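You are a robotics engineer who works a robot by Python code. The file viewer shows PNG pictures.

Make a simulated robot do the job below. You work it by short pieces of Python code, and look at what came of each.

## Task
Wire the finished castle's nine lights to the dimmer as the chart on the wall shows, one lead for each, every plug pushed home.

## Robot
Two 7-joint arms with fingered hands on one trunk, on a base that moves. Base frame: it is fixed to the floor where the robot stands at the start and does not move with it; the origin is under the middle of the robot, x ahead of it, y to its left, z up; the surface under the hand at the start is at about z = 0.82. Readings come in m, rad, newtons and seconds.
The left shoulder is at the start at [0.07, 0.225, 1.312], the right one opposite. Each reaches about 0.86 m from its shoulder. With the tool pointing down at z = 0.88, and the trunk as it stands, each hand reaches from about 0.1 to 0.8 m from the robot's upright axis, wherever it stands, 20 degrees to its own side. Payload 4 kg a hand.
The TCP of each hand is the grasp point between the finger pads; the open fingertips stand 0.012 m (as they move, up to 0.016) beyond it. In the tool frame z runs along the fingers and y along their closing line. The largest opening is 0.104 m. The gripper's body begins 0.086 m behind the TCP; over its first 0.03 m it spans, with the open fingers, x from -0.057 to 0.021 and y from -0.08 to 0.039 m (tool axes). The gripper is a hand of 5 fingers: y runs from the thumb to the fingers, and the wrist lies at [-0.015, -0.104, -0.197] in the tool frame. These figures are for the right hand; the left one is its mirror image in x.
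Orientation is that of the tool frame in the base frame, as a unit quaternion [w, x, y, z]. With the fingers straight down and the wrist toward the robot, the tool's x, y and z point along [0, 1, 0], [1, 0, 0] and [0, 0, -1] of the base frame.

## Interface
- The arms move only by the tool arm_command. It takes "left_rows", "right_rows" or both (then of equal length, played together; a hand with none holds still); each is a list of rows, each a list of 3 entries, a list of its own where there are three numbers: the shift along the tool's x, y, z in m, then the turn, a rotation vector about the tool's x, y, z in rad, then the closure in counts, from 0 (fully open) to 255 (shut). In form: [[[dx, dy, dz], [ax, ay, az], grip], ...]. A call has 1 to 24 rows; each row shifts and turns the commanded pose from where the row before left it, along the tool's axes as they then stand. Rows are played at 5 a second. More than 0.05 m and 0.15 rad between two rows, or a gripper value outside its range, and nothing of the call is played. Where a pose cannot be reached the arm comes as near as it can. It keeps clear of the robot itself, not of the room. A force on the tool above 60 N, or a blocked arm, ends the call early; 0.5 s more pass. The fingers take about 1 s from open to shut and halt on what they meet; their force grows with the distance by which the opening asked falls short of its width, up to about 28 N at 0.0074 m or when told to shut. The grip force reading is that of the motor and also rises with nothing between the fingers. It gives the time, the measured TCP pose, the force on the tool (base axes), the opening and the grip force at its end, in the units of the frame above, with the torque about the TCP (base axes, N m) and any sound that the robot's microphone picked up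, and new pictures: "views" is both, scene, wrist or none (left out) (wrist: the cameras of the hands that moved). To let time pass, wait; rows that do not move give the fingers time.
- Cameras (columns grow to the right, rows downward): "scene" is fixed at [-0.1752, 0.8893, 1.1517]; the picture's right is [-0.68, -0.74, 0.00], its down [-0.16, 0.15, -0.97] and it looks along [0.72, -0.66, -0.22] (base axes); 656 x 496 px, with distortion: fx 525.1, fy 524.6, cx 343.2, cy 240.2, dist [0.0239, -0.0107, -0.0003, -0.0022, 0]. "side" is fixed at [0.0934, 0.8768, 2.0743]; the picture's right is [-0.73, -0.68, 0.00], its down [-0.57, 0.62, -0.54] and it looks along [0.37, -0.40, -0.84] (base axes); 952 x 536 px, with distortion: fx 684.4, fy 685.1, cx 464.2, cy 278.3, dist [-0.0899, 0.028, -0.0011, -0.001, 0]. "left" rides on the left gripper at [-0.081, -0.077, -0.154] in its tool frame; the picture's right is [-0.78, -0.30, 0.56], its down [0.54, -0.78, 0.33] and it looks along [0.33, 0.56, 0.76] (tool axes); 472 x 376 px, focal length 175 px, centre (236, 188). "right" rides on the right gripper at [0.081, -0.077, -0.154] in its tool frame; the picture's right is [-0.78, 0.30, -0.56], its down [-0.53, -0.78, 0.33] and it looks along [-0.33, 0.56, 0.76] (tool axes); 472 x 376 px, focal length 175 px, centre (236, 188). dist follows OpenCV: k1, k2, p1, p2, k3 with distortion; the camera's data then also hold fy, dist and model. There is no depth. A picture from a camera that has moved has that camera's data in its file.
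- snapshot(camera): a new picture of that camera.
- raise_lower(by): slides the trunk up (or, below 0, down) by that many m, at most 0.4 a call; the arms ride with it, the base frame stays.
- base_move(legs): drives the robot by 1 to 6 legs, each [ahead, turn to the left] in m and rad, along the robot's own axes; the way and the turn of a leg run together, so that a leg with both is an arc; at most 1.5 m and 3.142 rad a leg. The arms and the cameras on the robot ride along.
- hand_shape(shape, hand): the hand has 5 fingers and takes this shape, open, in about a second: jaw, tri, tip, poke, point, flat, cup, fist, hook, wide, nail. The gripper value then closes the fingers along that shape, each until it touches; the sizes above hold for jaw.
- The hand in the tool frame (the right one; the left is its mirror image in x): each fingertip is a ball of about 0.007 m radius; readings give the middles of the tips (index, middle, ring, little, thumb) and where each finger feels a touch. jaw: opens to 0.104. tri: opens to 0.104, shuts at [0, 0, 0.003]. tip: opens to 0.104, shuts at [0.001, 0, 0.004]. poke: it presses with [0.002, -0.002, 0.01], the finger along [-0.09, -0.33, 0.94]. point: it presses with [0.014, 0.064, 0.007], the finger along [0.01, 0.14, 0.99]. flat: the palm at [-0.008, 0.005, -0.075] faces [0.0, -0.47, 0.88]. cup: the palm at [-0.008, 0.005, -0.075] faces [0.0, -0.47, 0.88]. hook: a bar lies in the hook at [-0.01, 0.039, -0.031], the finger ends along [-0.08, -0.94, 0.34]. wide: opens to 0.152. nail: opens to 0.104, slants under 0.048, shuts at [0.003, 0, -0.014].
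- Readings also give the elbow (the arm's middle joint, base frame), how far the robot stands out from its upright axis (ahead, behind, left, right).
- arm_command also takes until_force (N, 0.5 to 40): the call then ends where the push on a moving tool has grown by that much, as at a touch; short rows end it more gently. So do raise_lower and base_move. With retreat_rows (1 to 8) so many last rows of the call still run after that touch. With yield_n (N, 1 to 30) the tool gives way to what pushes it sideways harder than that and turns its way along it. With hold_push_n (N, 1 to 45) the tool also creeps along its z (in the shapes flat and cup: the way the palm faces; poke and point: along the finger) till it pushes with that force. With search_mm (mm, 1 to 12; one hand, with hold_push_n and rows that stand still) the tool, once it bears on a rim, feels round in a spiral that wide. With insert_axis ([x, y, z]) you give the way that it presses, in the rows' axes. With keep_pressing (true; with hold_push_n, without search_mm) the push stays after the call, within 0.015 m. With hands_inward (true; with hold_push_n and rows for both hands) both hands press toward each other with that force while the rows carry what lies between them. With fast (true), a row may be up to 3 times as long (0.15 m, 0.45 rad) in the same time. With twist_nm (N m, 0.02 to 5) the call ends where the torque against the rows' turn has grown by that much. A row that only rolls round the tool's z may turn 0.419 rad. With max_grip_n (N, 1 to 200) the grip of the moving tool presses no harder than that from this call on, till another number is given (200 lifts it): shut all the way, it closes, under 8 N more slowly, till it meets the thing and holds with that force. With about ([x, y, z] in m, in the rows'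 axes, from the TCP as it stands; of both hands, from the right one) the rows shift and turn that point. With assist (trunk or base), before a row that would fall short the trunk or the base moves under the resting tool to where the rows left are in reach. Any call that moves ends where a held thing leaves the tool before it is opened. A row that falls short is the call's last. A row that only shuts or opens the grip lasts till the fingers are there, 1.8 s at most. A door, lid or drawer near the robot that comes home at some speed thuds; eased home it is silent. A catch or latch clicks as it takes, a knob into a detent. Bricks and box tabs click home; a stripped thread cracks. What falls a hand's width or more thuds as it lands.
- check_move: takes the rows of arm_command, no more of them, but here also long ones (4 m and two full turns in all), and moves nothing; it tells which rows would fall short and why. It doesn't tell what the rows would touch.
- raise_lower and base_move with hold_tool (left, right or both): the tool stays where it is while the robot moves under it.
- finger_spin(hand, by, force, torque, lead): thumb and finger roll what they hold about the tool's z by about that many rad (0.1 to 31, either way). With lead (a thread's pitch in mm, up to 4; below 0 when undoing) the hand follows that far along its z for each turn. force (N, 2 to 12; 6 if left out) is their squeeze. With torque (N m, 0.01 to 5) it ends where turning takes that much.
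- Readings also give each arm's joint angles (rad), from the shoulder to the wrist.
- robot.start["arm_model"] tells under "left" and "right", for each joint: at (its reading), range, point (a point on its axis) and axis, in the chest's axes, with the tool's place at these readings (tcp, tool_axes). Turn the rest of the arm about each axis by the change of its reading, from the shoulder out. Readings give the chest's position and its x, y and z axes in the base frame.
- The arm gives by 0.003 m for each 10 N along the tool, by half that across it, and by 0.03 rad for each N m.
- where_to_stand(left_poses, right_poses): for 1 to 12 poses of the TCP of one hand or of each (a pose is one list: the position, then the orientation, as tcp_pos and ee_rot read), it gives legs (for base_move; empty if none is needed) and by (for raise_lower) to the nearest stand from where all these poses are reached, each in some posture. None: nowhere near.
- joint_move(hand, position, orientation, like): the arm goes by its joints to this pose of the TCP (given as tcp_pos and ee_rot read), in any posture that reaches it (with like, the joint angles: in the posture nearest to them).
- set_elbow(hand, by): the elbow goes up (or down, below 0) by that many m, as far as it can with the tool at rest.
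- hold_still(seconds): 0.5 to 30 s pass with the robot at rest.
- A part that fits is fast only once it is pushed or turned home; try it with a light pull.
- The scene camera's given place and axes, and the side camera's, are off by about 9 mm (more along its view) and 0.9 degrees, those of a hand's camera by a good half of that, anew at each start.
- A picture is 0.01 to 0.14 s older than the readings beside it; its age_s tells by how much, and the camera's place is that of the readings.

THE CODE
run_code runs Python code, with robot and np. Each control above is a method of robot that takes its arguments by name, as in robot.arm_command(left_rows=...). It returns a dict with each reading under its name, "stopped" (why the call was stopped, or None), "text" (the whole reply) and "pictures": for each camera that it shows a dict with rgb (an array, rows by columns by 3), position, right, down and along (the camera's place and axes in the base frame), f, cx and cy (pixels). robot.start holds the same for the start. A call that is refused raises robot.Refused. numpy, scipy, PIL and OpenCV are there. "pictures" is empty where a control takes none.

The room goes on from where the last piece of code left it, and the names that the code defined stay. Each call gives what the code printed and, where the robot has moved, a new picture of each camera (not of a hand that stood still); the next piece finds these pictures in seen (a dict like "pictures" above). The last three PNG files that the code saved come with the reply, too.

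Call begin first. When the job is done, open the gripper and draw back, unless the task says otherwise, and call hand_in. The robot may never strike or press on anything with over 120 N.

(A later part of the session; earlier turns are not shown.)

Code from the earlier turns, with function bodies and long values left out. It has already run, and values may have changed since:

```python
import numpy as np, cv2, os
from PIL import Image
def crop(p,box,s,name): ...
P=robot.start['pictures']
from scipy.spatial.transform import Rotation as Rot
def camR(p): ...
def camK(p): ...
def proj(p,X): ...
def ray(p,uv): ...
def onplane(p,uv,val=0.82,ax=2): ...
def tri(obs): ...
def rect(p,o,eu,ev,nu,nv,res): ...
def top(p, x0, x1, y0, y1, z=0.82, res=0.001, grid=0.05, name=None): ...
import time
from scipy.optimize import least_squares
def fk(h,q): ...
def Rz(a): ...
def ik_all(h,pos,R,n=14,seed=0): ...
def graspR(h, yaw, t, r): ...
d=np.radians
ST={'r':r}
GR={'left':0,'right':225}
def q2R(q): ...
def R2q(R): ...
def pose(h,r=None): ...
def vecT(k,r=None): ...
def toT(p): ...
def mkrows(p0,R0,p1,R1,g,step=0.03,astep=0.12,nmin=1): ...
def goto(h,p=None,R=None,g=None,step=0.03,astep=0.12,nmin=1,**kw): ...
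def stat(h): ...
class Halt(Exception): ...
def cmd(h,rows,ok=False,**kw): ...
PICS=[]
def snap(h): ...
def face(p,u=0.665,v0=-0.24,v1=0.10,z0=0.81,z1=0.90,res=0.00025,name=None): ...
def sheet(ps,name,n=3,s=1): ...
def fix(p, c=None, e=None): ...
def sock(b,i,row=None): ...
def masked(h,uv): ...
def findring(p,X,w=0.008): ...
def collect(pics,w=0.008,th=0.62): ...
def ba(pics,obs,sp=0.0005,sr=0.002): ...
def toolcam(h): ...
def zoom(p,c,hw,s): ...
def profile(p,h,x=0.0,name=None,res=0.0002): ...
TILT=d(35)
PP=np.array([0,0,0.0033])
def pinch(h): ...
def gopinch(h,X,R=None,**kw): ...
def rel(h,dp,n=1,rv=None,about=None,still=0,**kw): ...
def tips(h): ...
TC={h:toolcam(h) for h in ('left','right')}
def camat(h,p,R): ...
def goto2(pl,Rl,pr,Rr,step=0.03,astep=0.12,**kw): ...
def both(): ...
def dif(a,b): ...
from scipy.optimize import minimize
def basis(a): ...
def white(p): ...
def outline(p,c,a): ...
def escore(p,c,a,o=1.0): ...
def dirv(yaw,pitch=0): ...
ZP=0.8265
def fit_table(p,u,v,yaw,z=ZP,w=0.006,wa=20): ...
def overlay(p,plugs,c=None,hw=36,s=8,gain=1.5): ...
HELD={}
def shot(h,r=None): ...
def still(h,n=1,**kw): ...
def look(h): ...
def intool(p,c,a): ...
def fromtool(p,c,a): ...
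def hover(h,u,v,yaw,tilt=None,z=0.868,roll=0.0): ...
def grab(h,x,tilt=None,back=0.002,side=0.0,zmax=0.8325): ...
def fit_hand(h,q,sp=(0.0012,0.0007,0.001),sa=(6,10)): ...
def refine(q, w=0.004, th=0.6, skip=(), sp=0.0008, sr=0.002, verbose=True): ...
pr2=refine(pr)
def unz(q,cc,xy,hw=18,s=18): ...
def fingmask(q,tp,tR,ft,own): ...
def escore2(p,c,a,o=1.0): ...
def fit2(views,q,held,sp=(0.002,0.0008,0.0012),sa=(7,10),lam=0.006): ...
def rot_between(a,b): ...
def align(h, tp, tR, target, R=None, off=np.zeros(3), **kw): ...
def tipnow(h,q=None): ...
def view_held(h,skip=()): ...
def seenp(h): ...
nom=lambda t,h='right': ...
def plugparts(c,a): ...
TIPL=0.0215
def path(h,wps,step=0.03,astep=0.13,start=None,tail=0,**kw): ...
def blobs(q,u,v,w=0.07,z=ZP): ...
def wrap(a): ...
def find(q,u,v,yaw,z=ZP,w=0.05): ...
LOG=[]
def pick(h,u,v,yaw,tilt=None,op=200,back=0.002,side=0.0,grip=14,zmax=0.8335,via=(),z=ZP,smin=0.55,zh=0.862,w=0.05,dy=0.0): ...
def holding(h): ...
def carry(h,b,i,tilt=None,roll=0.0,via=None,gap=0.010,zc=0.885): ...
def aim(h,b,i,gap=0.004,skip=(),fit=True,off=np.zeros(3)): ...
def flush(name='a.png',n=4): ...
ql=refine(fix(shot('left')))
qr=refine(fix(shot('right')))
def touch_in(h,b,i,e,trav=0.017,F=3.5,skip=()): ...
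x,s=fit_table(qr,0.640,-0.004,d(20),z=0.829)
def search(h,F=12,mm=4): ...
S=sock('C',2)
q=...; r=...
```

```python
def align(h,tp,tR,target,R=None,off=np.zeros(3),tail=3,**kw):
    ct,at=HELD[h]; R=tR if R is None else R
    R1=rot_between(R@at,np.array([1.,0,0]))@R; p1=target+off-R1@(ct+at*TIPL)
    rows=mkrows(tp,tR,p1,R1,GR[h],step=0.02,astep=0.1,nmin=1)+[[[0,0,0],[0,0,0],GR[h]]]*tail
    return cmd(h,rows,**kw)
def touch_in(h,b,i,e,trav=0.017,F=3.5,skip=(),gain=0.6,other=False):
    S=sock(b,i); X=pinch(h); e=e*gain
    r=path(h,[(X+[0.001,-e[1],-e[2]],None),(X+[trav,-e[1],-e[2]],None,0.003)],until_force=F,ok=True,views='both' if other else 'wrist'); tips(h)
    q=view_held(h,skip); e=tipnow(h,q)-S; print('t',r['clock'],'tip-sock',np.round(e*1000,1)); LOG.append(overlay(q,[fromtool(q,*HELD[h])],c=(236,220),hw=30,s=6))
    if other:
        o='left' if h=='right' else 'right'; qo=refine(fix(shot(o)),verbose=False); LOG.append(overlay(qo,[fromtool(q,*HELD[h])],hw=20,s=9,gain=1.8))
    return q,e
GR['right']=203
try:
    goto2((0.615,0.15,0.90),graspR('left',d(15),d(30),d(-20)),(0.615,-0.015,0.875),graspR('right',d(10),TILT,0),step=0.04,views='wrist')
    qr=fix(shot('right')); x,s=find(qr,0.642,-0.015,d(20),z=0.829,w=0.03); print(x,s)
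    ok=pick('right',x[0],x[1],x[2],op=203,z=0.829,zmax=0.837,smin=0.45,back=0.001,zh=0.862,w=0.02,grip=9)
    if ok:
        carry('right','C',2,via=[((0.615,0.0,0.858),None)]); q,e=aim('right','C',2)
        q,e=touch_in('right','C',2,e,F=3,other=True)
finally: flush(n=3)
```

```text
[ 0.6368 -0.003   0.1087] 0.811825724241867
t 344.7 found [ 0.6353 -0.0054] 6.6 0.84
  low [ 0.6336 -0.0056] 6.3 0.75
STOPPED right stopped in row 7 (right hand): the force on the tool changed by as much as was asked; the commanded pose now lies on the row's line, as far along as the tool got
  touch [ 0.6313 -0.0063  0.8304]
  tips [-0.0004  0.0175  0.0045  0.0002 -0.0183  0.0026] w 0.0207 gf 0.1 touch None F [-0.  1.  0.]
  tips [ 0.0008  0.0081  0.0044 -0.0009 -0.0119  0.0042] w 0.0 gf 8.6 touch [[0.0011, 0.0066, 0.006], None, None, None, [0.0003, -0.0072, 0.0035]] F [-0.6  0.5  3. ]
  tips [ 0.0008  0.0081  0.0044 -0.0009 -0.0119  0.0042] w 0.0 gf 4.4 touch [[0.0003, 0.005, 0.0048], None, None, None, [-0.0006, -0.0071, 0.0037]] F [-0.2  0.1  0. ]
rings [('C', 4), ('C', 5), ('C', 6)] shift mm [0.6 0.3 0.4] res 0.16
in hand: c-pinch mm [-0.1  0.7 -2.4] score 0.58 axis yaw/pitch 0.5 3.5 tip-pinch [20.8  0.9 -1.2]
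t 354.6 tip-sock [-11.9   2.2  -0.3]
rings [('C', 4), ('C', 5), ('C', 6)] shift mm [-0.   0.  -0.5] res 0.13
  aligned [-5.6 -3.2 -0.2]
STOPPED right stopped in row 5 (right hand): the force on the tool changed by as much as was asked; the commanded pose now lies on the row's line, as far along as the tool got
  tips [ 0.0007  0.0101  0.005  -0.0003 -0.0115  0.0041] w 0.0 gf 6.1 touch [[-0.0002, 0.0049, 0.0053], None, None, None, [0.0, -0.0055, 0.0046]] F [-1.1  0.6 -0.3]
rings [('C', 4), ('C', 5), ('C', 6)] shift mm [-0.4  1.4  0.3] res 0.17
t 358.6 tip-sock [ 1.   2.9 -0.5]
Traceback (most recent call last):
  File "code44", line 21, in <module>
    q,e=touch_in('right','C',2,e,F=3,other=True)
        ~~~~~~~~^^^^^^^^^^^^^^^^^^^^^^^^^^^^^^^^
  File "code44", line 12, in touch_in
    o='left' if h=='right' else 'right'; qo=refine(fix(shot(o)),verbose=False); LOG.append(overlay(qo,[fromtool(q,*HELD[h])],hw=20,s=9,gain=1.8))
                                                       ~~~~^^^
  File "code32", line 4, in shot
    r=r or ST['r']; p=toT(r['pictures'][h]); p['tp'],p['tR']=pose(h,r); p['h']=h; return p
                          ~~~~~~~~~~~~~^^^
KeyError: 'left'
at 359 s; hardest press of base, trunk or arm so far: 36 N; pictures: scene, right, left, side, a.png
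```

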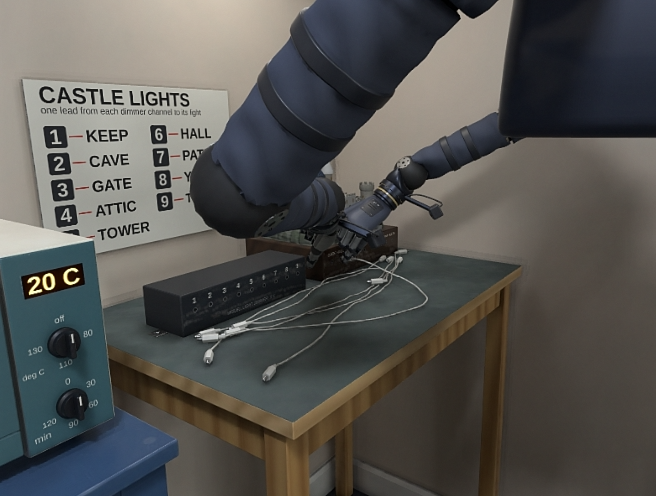

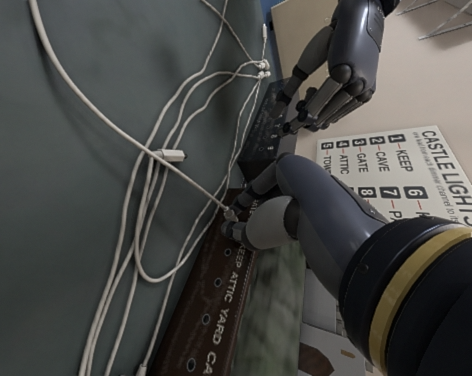

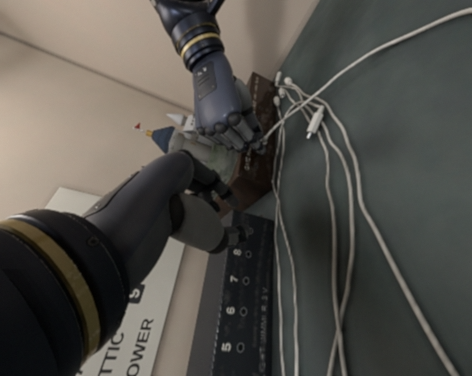

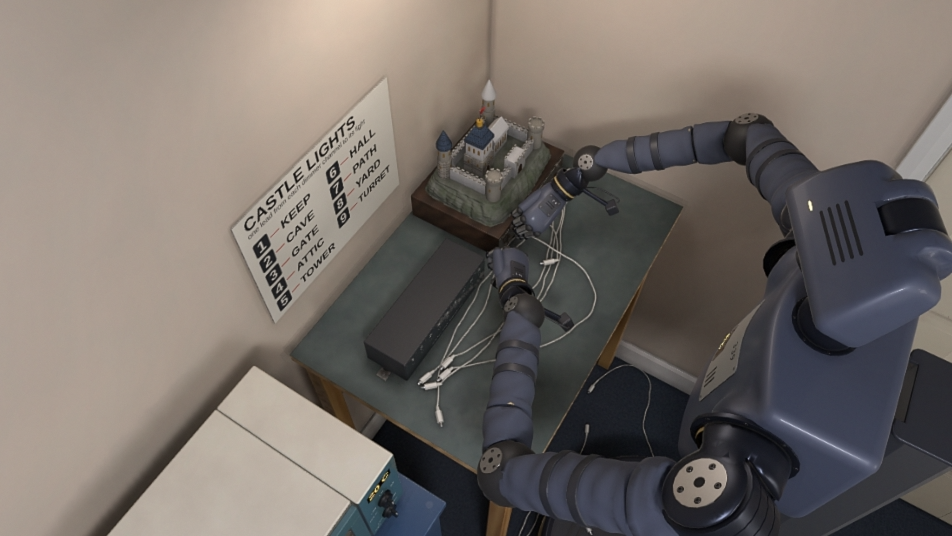

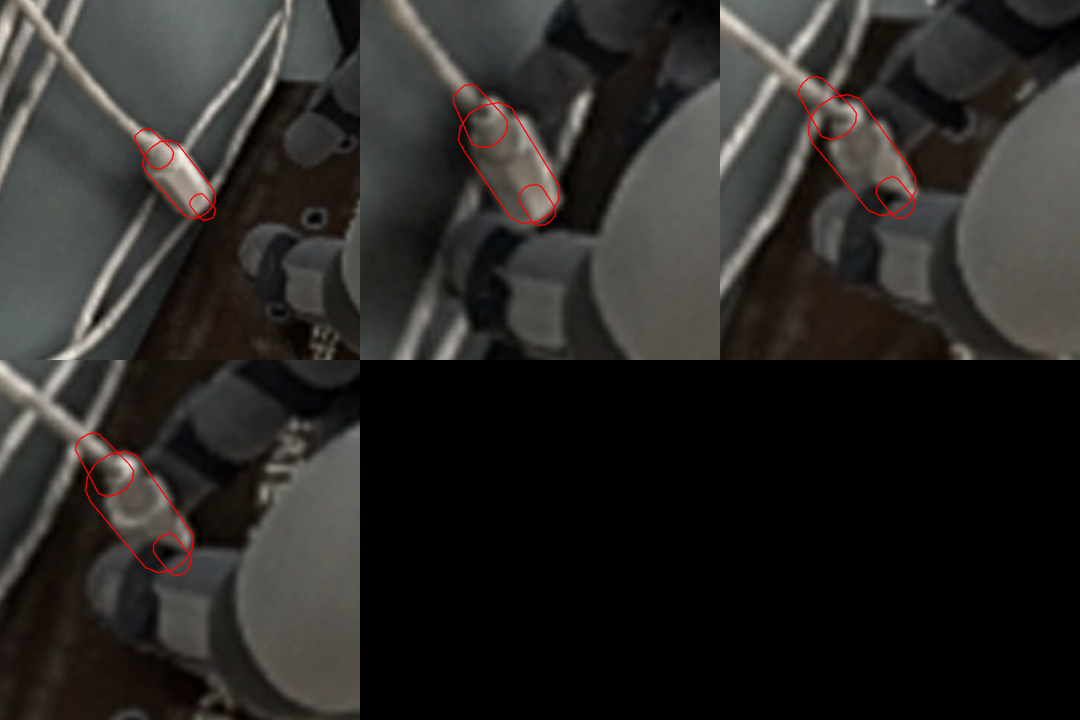

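```python
S=sock('C',2)
def where(h,S,skip=()):
    q=refine(fix(shot(h)),verbose=False,skip=skip); return np.round((tipnow(h,q)-S)*1000,1),np.round((tipnow(h)-S)*1000,1)
r=rel('right',(-0.004,-0.0029,0.0005),n=2,views='wrist'); print(r['clock'],where('right',S),r['right_joint angles'])
for k in range(3):
    r=still('right',2,views='wrist'); print(r['clock'],where('right',S),r['right_joint angles'])
tips('right')
ql=refine(seenp('left')); 
Image.fromarray(np.hstack([overlay(ql,[fromtool(q,*HELD['right'])],hw=20,s=12,gain=1.8)])).save('a.png')
```

```text
365.2 (array([-3.2, -0.6,  0.6]), array([-3.5, -0.7,  1.3])) [0.846, 1.002, -1.344, 1.325, 2.168, -0.555, -2.028]
366.3 (array([-3.4, -0.7,  0.5]), array([-3.4, -0.8,  1.2])) [0.845, 1.002, -1.344, 1.325, 2.169, -0.555, -2.03]
367.4 (array([-3.4, -0.8,  0.5]), array([-3.4, -0.8,  1.2])) [0.845, 1.002, -1.344, 1.325, 2.169, -0.555, -2.03]
368.5 (array([-3.4, -0.7,  0.5]), array([-3.4, -0.8,  1.2])) [0.845, 1.002, -1.344, 1.325, 2.169, -0.555, -2.03]
  tips [ 0.0007  0.0101  0.005  -0.0019 -0.0123  0.0044] w 0.0 gf 4.6 touch [[0.0002, 0.0053, 0.0054], None, None, None, [-0.0011, -0.0062, 0.0038]] F [-0.7  0.4 -0.3]
rings [('D', 5), ('D', 6), ('D', 7)] shift mm [ 0.3 -1.5 -0.4] res 0.14
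at 369 s; hardest press of base, trunk or arm so far: 36 N; pictures: scene, right, side, a.png
```

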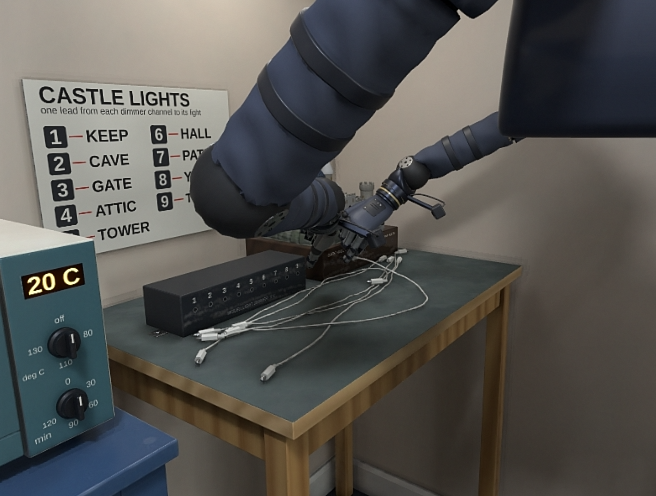

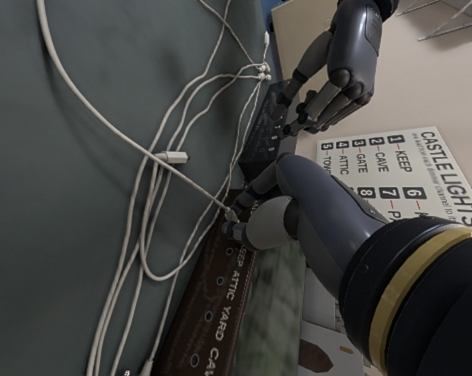

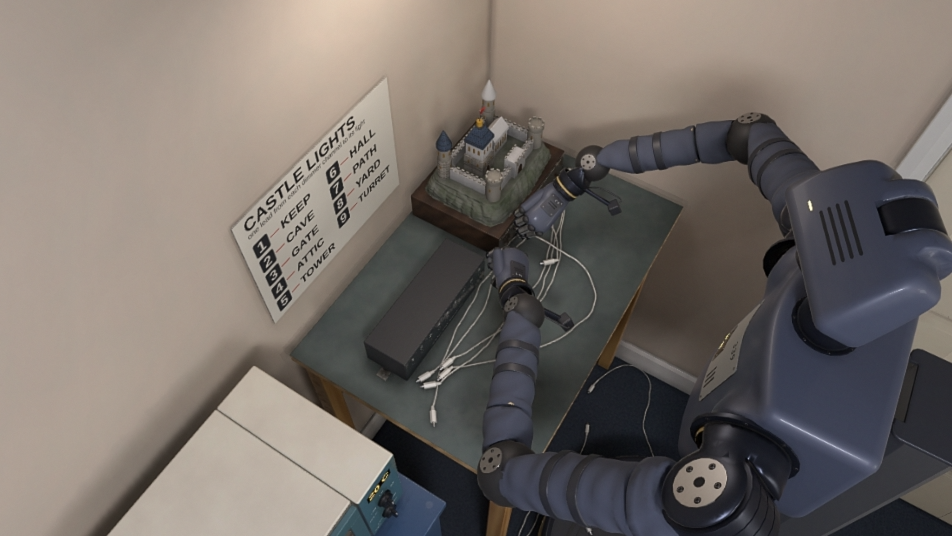

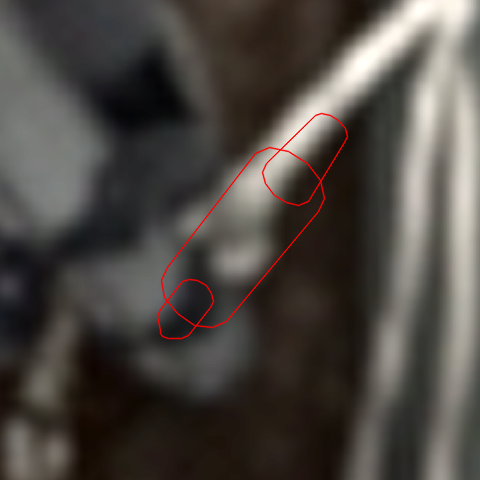

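```python
qn=view_held('right')
c_,a_=fromtool(qn,*HELD['right'])
ims=[np.clip(zoom(qn,(232,216),16,20)[0].astype(float)*2.0,0,255).astype(np.uint8),overlay(qn,[(c_,a_)],c=(232,216),hw=16,s=20,gain=2.0)]
ims+=[np.clip(zoom(ql,proj(ql,c_),16,20)[0].astype(float)*2.0,0,255).astype(np.uint8),np.clip(zoom(seenp('scene'),(352,256),16,20)[0].astype(float)*2.0,0,255).astype(np.uint8)]
sheet(ims,'a.png',n=2)
```

```text
rings [('C', 4), ('C', 5), ('C', 6)] shift mm [-0.   0.  -0.7] res 0.12
at 369 s; hardest press of base, trunk or arm so far: 36 N; pictures: a.png
```

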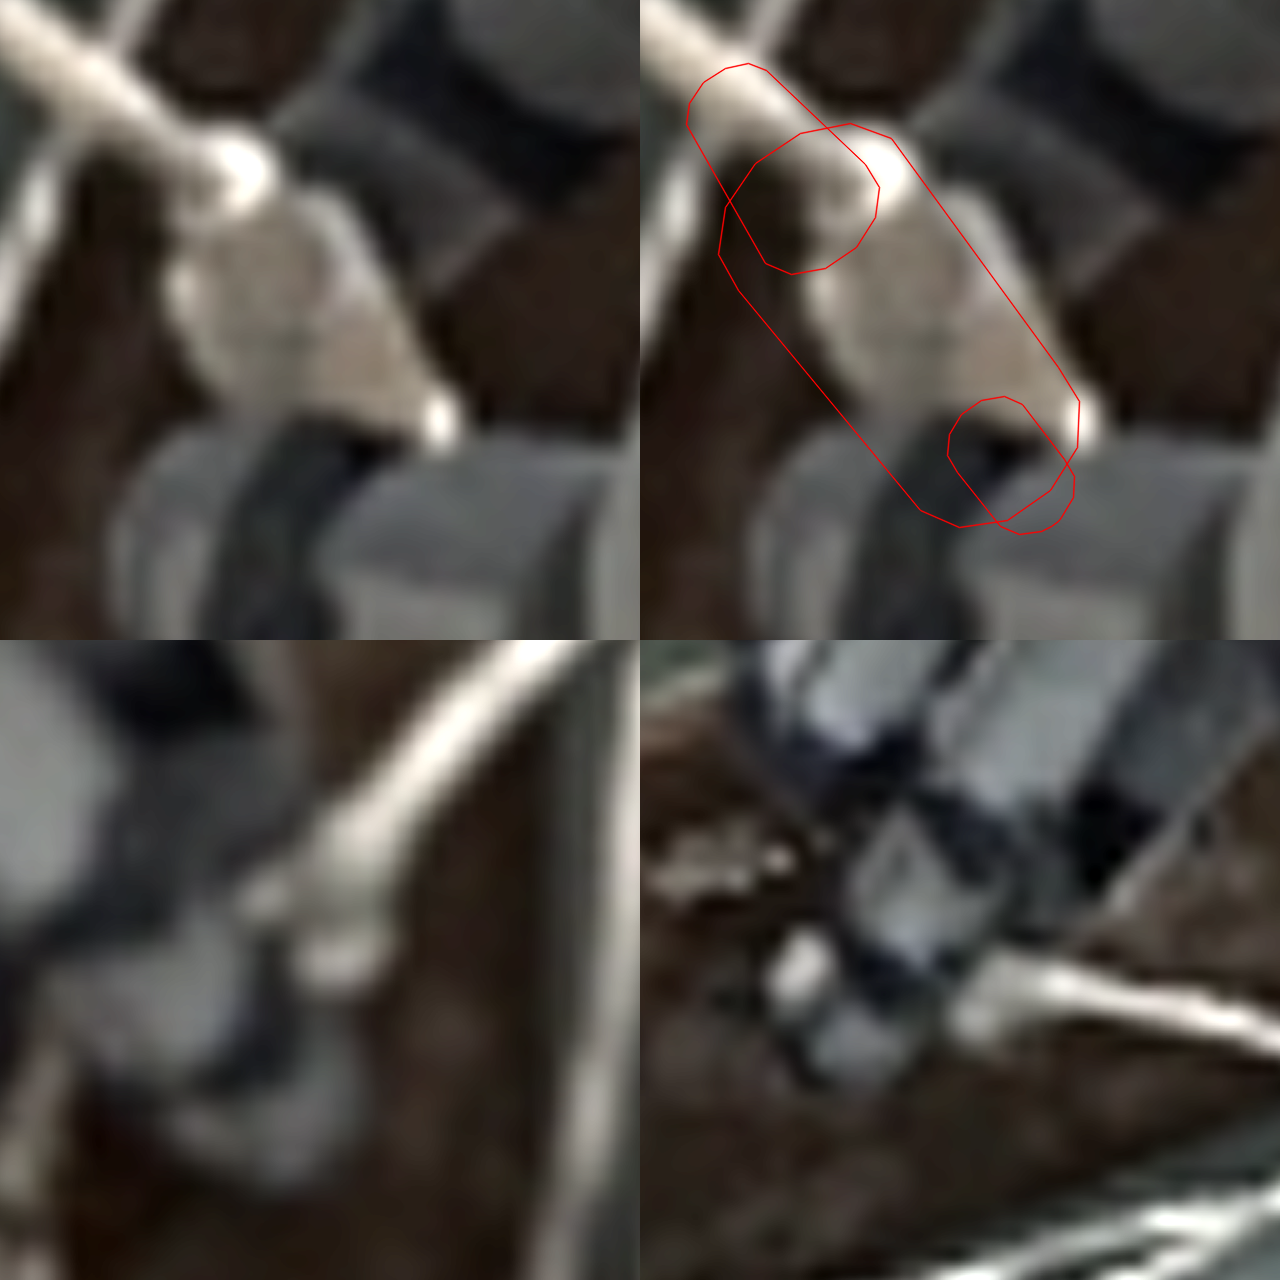

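```python
guessR=[(0.633,-0.167),(0.590,-0.255),(0.575,-0.186),(0.558,-0.255),(0.517,-0.174),(0.497,-0.234)]
guessL=[(0.631,0.462),(0.591,0.373),(0.574,0.442),(0.556,0.373),(0.514,0.454),(0.496,0.394),(0.458,0.390)]
known=[]
for gs,ks,yw in ((guessR,(4,5,6,7),-90),(guessL,(14,21,22),90)):
    qs=[refine(fix(PICS[k]),verbose=False) for k in ks]
    for g in gs:
        xs=[]
        for q in qs:
            uv=proj(q,np.r_[g,ZP])
            if any(masked(q['h'],proj(q,np.r_[g,ZP]+[0,o,0])) for o in(-.02,0,.02)): continue
            x,s=fit_table(q,g[0],g[1],d(yw),w=0.003,wa=4)
            if s>0.7: xs.append(x)
        if xs: known.append((np.r_[np.mean(xs,0)[:2],ZP],yw)); print(np.round(known[-1][0],4),len(xs),np.round(np.std(xs,0)[:2]*1000,1))
FIXC={}
def applyfix(p,e):
    q=dict(p); E=Rot.from_rotvec(e[3:]).as_matrix(); q['position']=p['position']+e[:3]
    for k in('right','down','along'): q[k]=E@p[k]
    return q
for name,pts in (('scene',[((177.5,348),0),((243,334.5),1),((211,352.5),2),((254,339.5),3),((233,366),4),((273.5,353.5),5),((295,359.5),6)]),('side',[((411,404),0),((451,380),1),((439.5,411),2),((466,387.5),3),((462,430.5),4),((486,411),5),((504,419),6)])):
    p0=toT(P[name]); sg=np.array([.008]*3+[.012]*3)
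    obs=[(np.r_[guessL[j],ZP],np.array(uv)) for uv,j in pts]
    obs+=[(np.r_[guessR[0],ZP],np.array((393.5,258) if name=='scene' else (559,194.5))),(np.r_[guessR[4],ZP],np.array((438,265) if name=='scene' else (604,213.5)))]
    def solve(obs,sd):
        f=lambda x: np.r_[((proj(applyfix(p0,x*sg),[o[0] for o in obs])-[o[1] for o in obs])/sd).ravel(),x]
        s=least_squares(f,np.zeros(6),loss='soft_l1'); print(name,len(obs),'rms',np.round((s.fun[:-6]*sd).std(),2),s.x*sg); return s.x*sg
    e=solve(obs,1.0); q=applyfix(p0,e); obs=[]
    for X,yw in known:
        best=minimize(lambda o:-escore(dict(q,cx=q['cx']+o[0],cy=q['cy']+o[1],W=white(q)),X,dirv(d(yw)),0.8),[0,0],method='Nelder-Mead',options=dict(initial_simplex=[[0,0],[1,0],[0,1]],xatol=.03,fatol=1e-3))
        if -best.fun>0.5: obs.append((X,proj(q,X)+best.x))
    if name=='scene':
        for b,i in [('D',i) for i in range(1,10)]+[('C',i) for i in range(1,5)]:
            s,Y=findring(q,sock(b,i),0.004)
            if s>0.45: obs.append((sock(b,i),proj(q,Y))); print(b,i,round(s,2),np.round((Y-sock(b,i))*1000,1))
    FIXC[name]=solve(obs,0.3)
def fixed(name,p=None): return applyfix(toT(seen[name]) if p is None else p,FIXC[name])
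qs=fixed('scene'); tp,tR=qn['tp'],qn['tR']; Pn=tp+tR@PP
o=overlay(qs,[(c_,a_)],c=(352,256),hw=16,s=20,gain=2.0)
for X in list(tp+np.array(ST['r']['right_fingertips'])[[0]]@tR.T)+[sock('C',i) for i in (1,2,3)]:
    cv2.circle(o,tuple(((proj(qs,X)-[336,240])*20).astype(int).tolist()),8,(255,255,0),1)
Image.fromarray(o).save('a.png')
u1=lambda xy,cc: np.array(xy)/20+np.array(cc)-16
cl=proj(ql,c_)
print('relief tip',(tri([(qn,u1((222,178),(232,216))),(qs,u1((1050-640,985-640),(352,256)))])[0]-Pn)*1000)
print('rear face',(tri([(qn,u1((265,285),(232,216))),(qs,u1((985-640,990-640),(352,256)))])[0]-Pn)*1000)
print('front top',(tri([(qn,u1((437,418),(232,216))),(qs,u1((800-640,965-640),(352,256)))])[0]-Pn)*1000)
```

```text
[ 0.6328 -0.1676  0.8265] 2 [0.1 0.6]
[ 0.5879 -0.2529  0.8265] 3 [1.2 0.4]
[ 0.5737 -0.185   0.8265] 3 [0.8 0.5]
[ 0.5563 -0.2528  0.8265] 4 [1.  0.7]
[ 0.5158 -0.1734  0.8265] 4 [0.6 0.6]
[ 0.4964 -0.2333  0.8265] 2 [0.7 0.2]
[0.6292 0.4601 0.8265] 2 [0.1 0.1]
[0.5903 0.3733 0.8265] 3 [0.6 0.5]
[0.5729 0.4418 0.8265] 3 [0.6 0.3]
[0.5556 0.3737 0.8265] 3 [0.6 0.3]
[0.5136 0.4528 0.8265] 3 [0.6 0.2]
[0.4954 0.3938 0.8265] 3 [0.5 0.4]
[0.4575 0.39   0.8265] 3 [0.6 0.5]
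scene 9 rms 1.01 [-0.0047 -0.0057  0.0044  0.0059 -0.0082  0.0015]
D 1 0.84 [0.  4.  1.5]
D 2 0.87 [0.  4.  1.8]
D 3 0.77 [0. 4. 2.]
D 4 0.78 [0.  4.  1.8]
D 5 0.84 [0. 4. 2.]
D 6 0.79 [0.  4.  1.8]
D 7 0.77 [0. 4. 2.]
D 8 0.7 [0.  4.  1.8]
D 9 0.77 [0. 4. 2.]
C 1 0.45 [0.  4.  1.5]
C 2 0.46 [0.  3.5 1.2]
scene 24 rms 0.31 [-0.0019 -0.0079 -0.0041  0.0049 -0.0159 -0.0033]
side 9 rms 0.46 [ 0.0001  0.0039  0.0089 -0.0046 -0.0058  0.0047]
side 13 rms 0.16 [-0.      0.0022  0.0114 -0.0013 -0.0042  0.0039]
relief tip [-17.7242  -0.025    3.237 ]
rear face [-8.3964 -0.8669  1.4863]
front top [13.2187  3.176   1.9846]
at 369 s; hardest press of base, trunk or arm so far: 36 N; pictures: a.png
```

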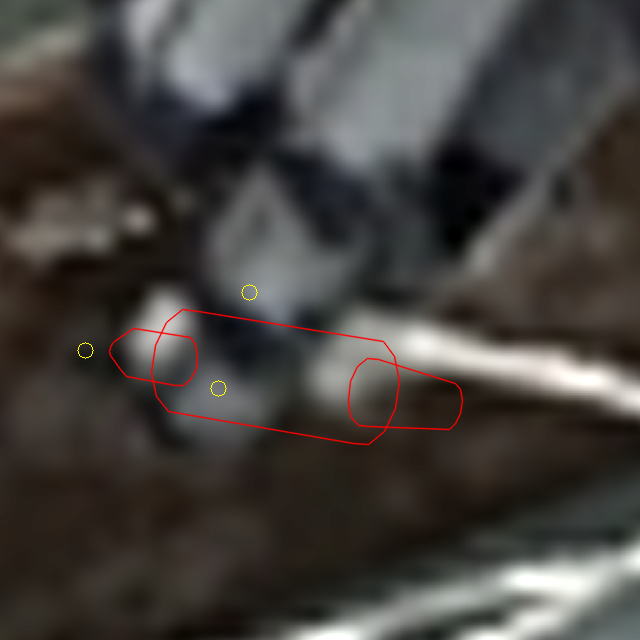

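```python
p0=toT(P['scene']); sg=np.array([.008]*3+[.012]*3)
for it in range(2):
    q=applyfix(p0,FIXC['scene']); obs=[]
    for X,yw in known:
        best=minimize(lambda o:-escore(dict(q,cx=q['cx']+o[0],cy=q['cy']+o[1],W=white(q)),X,dirv(d(yw)),0.8),[0,0],method='Nelder-Mead',options=dict(initial_simplex=[[0,0],[1,0],[0,1]],xatol=.03,fatol=1e-3))
        if -best.fun>0.5: obs.append((X,proj(q,X)+best.x))
    for b,i in [('D',i) for i in range(1,10)]+[('C',i) for i in range(1,5)]:
        s,Y=findring(q,sock(b,i),0.004)
        if s>0.45: obs.append((sock(b,i),proj(q,Y)))
    f=lambda x: np.r_[((proj(applyfix(p0,x*sg),[o[0] for o in obs])-[o[1] for o in obs])/0.3).ravel(),x]
    s=least_squares(f,np.zeros(6),loss='soft_l1'); FIXC['scene']=s.x*sg; print(len(obs),(s.fun[:-6]*0.3).std(),s.x*sg)
HELD['right']=intool(qn,Pn+np.array([.002,.0003,-.0012]),dirv(d(2),d(-12)))
def creep(h,b,i,q,gaps=(0.006,0.003),skip=(),off=np.zeros(3)):
    S=sock(b,i)+off
    for g in gaps:
        e=tipnow(h,q)-S; r=rel(h,(max(-g-e[0],0.0015),-e[1]*0.7,-e[2]*0.7),n=2,still=1,views='wrist')
        q=refine(fix(shot(h)),verbose=False,skip=skip); print('  creep',np.round((tipnow(h,q)-S)*1000,1))
    return q,tipnow(h,q)-S
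def scene_view(h,q,hw=16):
    qs=fixed('scene',toT(robot.snapshot(camera='scene')['pictures']['scene'])); cc=fromtool(q,*HELD[h])
    LOG.append(overlay(qs,[cc],hw=hw,s=12,gain=2.0)); return qs
try:
    align('right',qn['tp'],qn['tR'],S-[0.010,0,0],tail=1,views='wrist'); tips('right')
    q=refine(fix(shot('right'))); print(np.round((tipnow('right',q)-S)*1000,1))
    q,e=creep('right','C',2,q); LOG.append(overlay(q,[fromtool(q,*HELD['right'])],c=(232,216),hw=16,s=12,gain=2)); scene_view('right',q)
    X=pinch('right'); r=rel('right',(0.015,-e[1]*0.5,-e[2]*0.5),n=6,until_force=3,ok=True,views='wrist'); tips('right')
    q=refine(fix(shot('right'))); print(np.round((tipnow('right',q)-S)*1000,1)); LOG.append(overlay(q,[fromtool(q,*HELD['right'])],c=(232,216),hw=16,s=12,gain=2)); scene_view('right',q)
finally: flush(n=4)
```

```text
24 0.3142840571361932 [-0.0013 -0.0083 -0.0049  0.0047 -0.0166 -0.0037]
24 0.3110774810651683 [-0.0015 -0.0083 -0.0048  0.0049 -0.0166 -0.0035]
  tips [ 0.0007  0.0101  0.005   0.     -0.0118  0.0048] w 0.0 gf 4.3 touch [[0.0005, 0.005, 0.0047], None, None, None, [-0.0003, -0.0063, 0.0039]] F [ 0.7  0.1 -0.8]
rings [('C', 4), ('C', 5), ('C', 6)] shift mm [-0.8 -0.2 -0.5] res 0.22
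[-11.6  -2.    0.1]
  creep [-5.   1.7 -0.3]
  creep [-2.4  0.  -0.9]
STOPPED right stopped in row 3 (right hand): the force on the tool changed by as much as was asked; the commanded pose now lies on the row's line, as far along as the tool got
  tips [ 0.0007  0.0101  0.005  -0.0007 -0.0118  0.0045] w 0.0 gf 6.1 touch [[0.0, 0.0052, 0.0048], None, None, None, [0.0, -0.0061, 0.0041]] F [-0.4 -0.6  0.6]
rings [('C', 4), ('C', 5), ('C', 6)] shift mm [ 0.1 -0.7 -0.2] res 0.2
[ 0.8  1.4 -0.3]
at 381 s; hardest press of base, trunk or arm so far: 36 N; pictures: scene, right, side, a.png
```

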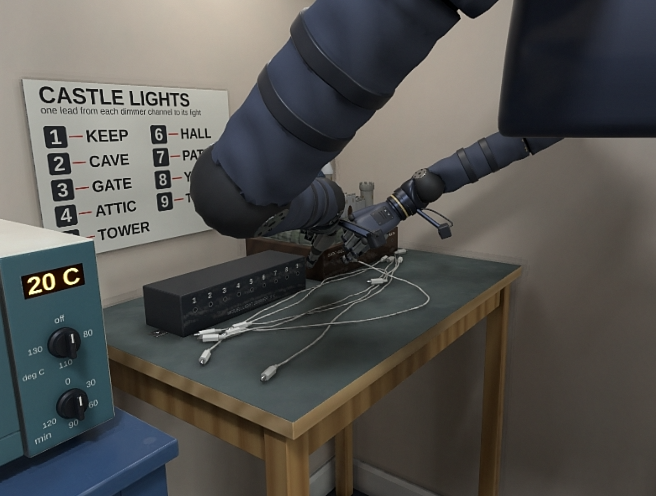

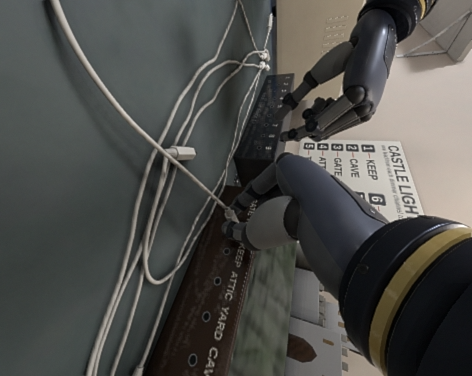

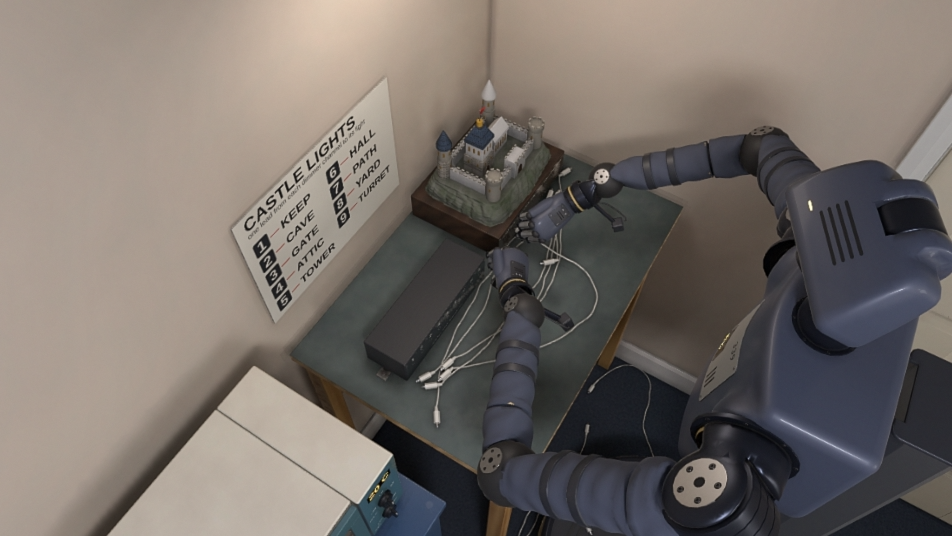

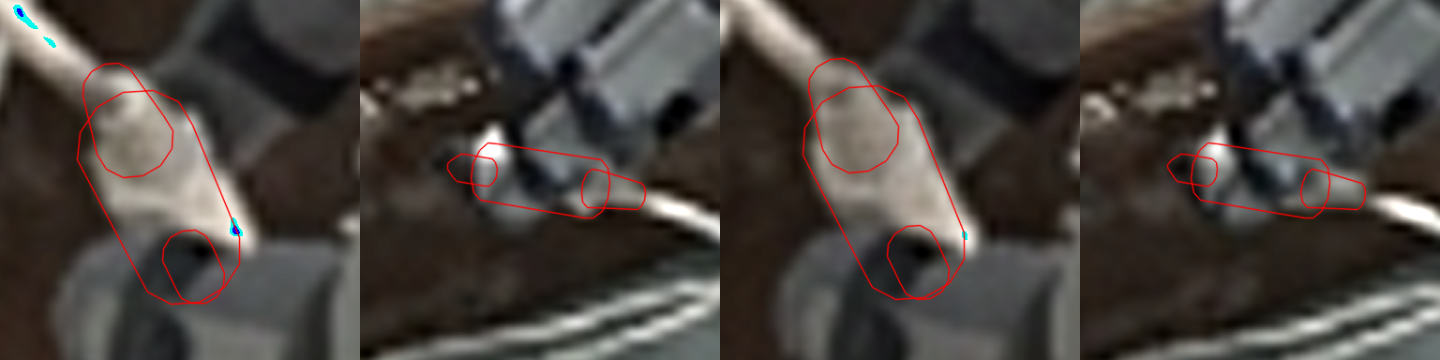

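```python
qn=q; qs=fixed('scene')
def patch(q,cc,hw=14):
    x,y=np.round(cc).astype(int); return q['rgb'][y-hw:y+hw,x-hw:x+hw].astype(np.float32)
ims=[]
for qq in (qn,qs,ql):
    cc=proj(qq,Pn if qq is ql else qn['tp']+qn['tR']@PP); im=patch(qq,cc)
    g=im.mean(2); rb=cv2.GaussianBlur(im[...,0]-im[...,2],(0,0),0.5)
    up=lambda a: cv2.resize(a,(392,392),interpolation=cv2.INTER_NEAREST)
    ims+=[up(np.clip(im*2,0,255).astype(np.uint8)),up(cv2.applyColorMap(np.clip(g*1.6,0,255).astype(np.uint8),cv2.COLORMAP_JET)[...,::-1]),up(cv2.applyColorMap(np.clip(128+rb*8,0,255).astype(np.uint8),cv2.COLORMAP_JET)[...,::-1])]
sheet(ims,'a.png',n=3)
```

```text
at 381 s; hardest press of base, trunk or arm so far: 36 N; pictures: a.png
```

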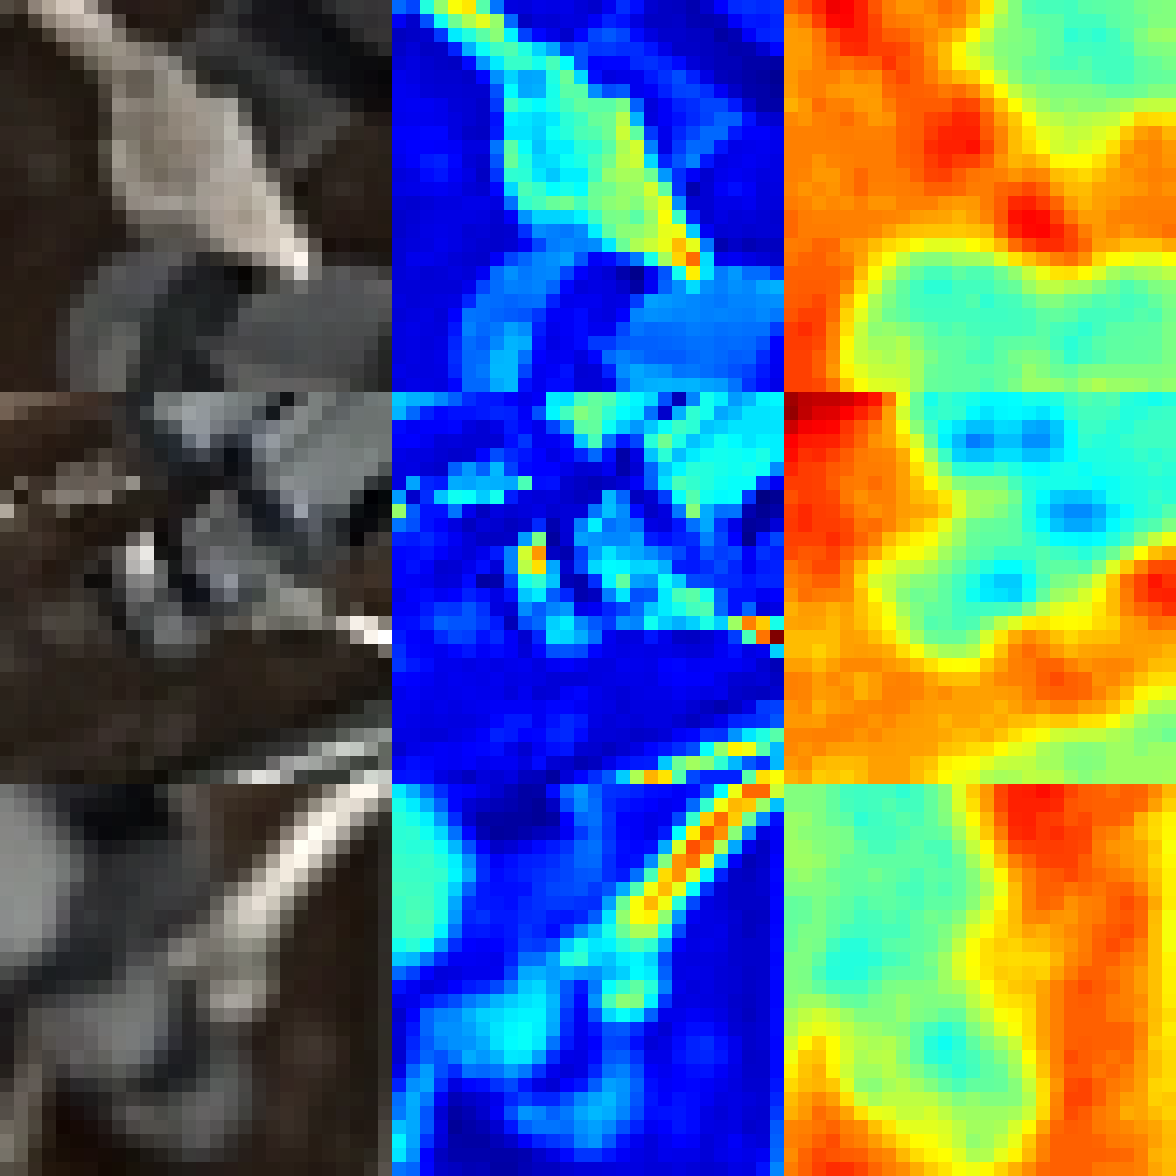

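```python
def prep(q,ft):
    h=q['h']; tc=TC[h]; cc=proj(tc,PP); x0,y0=np.round(cc).astype(int)-18
    im=q['rgb'][y0:y0+36,x0:x0+36].astype(np.float32); g=im.mean(2); rb=cv2.GaussianBlur(im[...,0]-im[...,2],(0,0),0.5)
    ys,xs=np.mgrid[y0:y0+36,x0:x0+36]; Pxy=np.stack([xs,ys],-1).reshape(-1,2).astype(np.float32)
    th=np.array(ft)[4].copy(); th[0]*=0.7; th[2]=0.003; sgn=1 if h=='right' else -1
    t=proj(tc,th)-proj(tc,np.array([0,-0.0115,0.003]))
    base=proj(tc,np.array([0,-0.0115,0.003]))-proj(TC['right'],np.array([0,-0.0115,0.003]))*[sgn,1]
    poly=THUMB*[sgn,1]+base+t
    M=np.array([np.clip(0.5+cv2.pointPolygonTest(poly.astype(np.float32),(float(a),float(b)),True)/1.0,0,1) for a,b in Pxy]).reshape(36,36)
    cr=proj(tc,PP+np.array([sgn*0.009,0,-0.003]))-[x0,y0]; near=(np.hypot(xs-x0-cr[0],ys-y0-cr[1])<4)&(M<0.1)
    fg=np.percentile(g[near],50); bg=np.percentile(g[M<0.1],35); fg=max(fg,bg*1.5)
    w=np.clip((g-(fg+bg)/2)/((fg-bg)/2),-1,1)
    cool=np.clip((RB0[h]-rb)/4,0,1); w=np.where(w>0,w*(1-1.5*cool),w)
    w=np.where(w>0,w*(1-0.8*M),w*(1-M))
    q['sil']=(Pxy,w.ravel(),poly,(x0,y0),(fg,bg)); return q
THUMB=np.array([(221,232),(221.5,224),(224,220.6),(228,219.8),(233,219.8),(236,221.2),(241,221.0),(255,222),(255,245),(221,245)],float)
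RB0={'right':3.0,'left':2.0}
def cover(tc,c,a,Pxy):
    cov=np.zeros(len(Pxy),np.float32)
    for X in plugparts(c,a)[:2]:
        hh=cv2.convexHull(proj(tc,X).astype(np.float32))[:,0]; e=np.roll(hh,-1,0)-hh; n=np.c_[e[:,1],-e[:,0]]; n/=np.linalg.norm(n,axis=1,keepdims=True)+1e-9
        if ((hh+e/2-hh.mean(0))*n).sum()<0: n=-n
        sd=(Pxy@n.T-(hh*n).sum(1)).max(1); cov=np.maximum(cov,np.clip(0.5-(sd+0.15)/1.2,0,1))
    return cov
def fit_sil(q,ft,ax=0.001,sax=0.002,pitch0=0.0,spitch=9,e0=0.0025,se=0.0012,tilt=None,quiet=False):
    h=q['h']; tilt=TILT if tilt is None else tilt; prep(q,ft); Pxy,w=q['sil'][:2]; tc=TC[h]; ft=np.array(ft); sgn=1 if h=='left' else -1
    mid=np.array([0.5*(ft[0,0]+ft[4,0]),0.5*(ft[0,1]+ft[4,1]),0.0035]); mid[:2]*=0.7
    def mk(x):
        t=tilt-d(pitch0+x[4]*spitch)*-1; yw=d(4.5*x[3])
        a0=np.array([sgn*np.cos(t),0,np.sin(t)]); dn=np.array([-sgn*np.sin(t),0,np.cos(t)])
        a=a0*np.cos(yw)+np.array([0,1,0])*np.sin(yw)
        return mid+a*(ax+sax*x[0])+np.array([0,1,0])*0.0007*x[1]+dn*(e0+se*x[2]),a
    f=lambda x: -(cover(tc,*mk(x),Pxy)@w)+0.6*(x@x)
    rng=np.random.default_rng(0); X=np.r_[np.zeros((1,5)),rng.normal(size=(120,5))]; sc=[f(x) for x in X]; best=[]
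    for i in np.argsort(sc)[:2]:
        s=minimize(f,X[i],method='Nelder-Mead',options=dict(initial_simplex=X[i]+np.r_[np.zeros((1,5)),np.eye(5)*0.6],xatol=0.03,fatol=0.02,maxfev=260)); best.append((s.fun,s.x))
    fv,x=min(best,key=lambda b:b[0]); c,a=mk(x)
    if not quiet: print('  sil: ax %.1f e %.1f yaw %.1f noseup %.1f score %.0f'%((ax+sax*x[0])*1000,(e0+se*x[2])*1000,4.5*x[3],-(pitch0+x[4]*spitch),-fv),'fg/bg',np.round(q['sil'][4]))
    return (c,a),-fv
def silview(q,held):
    tc=dict(TC[q['h']],rgb=q['rgb']); cc=proj(tc,PP); o=overlay(tc,[held],c=cc,hw=17,s=11,gain=float(150/max(q['sil'][4][0],50)))
    cv2.polylines(o,[np.round((q['sil'][2]-cc+17)*11).astype(np.int32)],True,(0,255,0),1); return o
ims=[]
ftn=lambda y:[[0.0005,0.0103,0.0044]]*4+[[0.0,y,0.003]]
qprev=None
for qq,ft in ((qn,ST['r']['right_fingertips']),(pr2,ftn(-0.0103)),(fix(PICS[32]),ftn(-0.0095)),(fix(PICS[27]),ftn(-0.0114))):
    t0=time.time(); hd,s=fit_sil(qq,ft); ims.append(silview(qq,hd)); print(time.time()-t0)
    ims.append(cv2.resize(cv2.applyColorMap((qq['sil'][1].reshape(36,36)*127+128).astype(np.uint8),cv2.COLORMAP_JET)[...,::-1],(374,374),interpolation=cv2.INTER_NEAREST))
    if qq is qn: print('tip-sock',(qq['tp']+qq['tR']@(hd[0]+hd[1]*TIPL)-S)*1000); hdn=hd
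sheet(ims,'a.png',n=4)
Image.fromarray(overlay(qs,[fromtool(qn,*hdn)],hw=14,s=16,gain=2.0)).save('b.png')
```

```text
sil: ax 1.5 e -0.4 yaw -4.6 noseup 5.3 score 128 fg/bg [56. 16.]
0.5356626510620117
tip-sock [-0.6971 -1.3632  6.1187]
  sil: ax -3.7 e 4.7 yaw -4.0 noseup 15.7 score 114 fg/bg [72. 25.]
0.34688377380371094
  sil: ax -5.7 e 3.3 yaw -5.0 noseup 16.1 score 147 fg/bg [76. 24.]
0.29014039039611816
  sil: ax -0.1 e 2.2 yaw -1.7 noseup 3.1 score 98 fg/bg [121.  31.]
0.2887554168701172
at 381 s; hardest press of base, trunk or arm so far: 36 N; pictures: a.png, b.png
```

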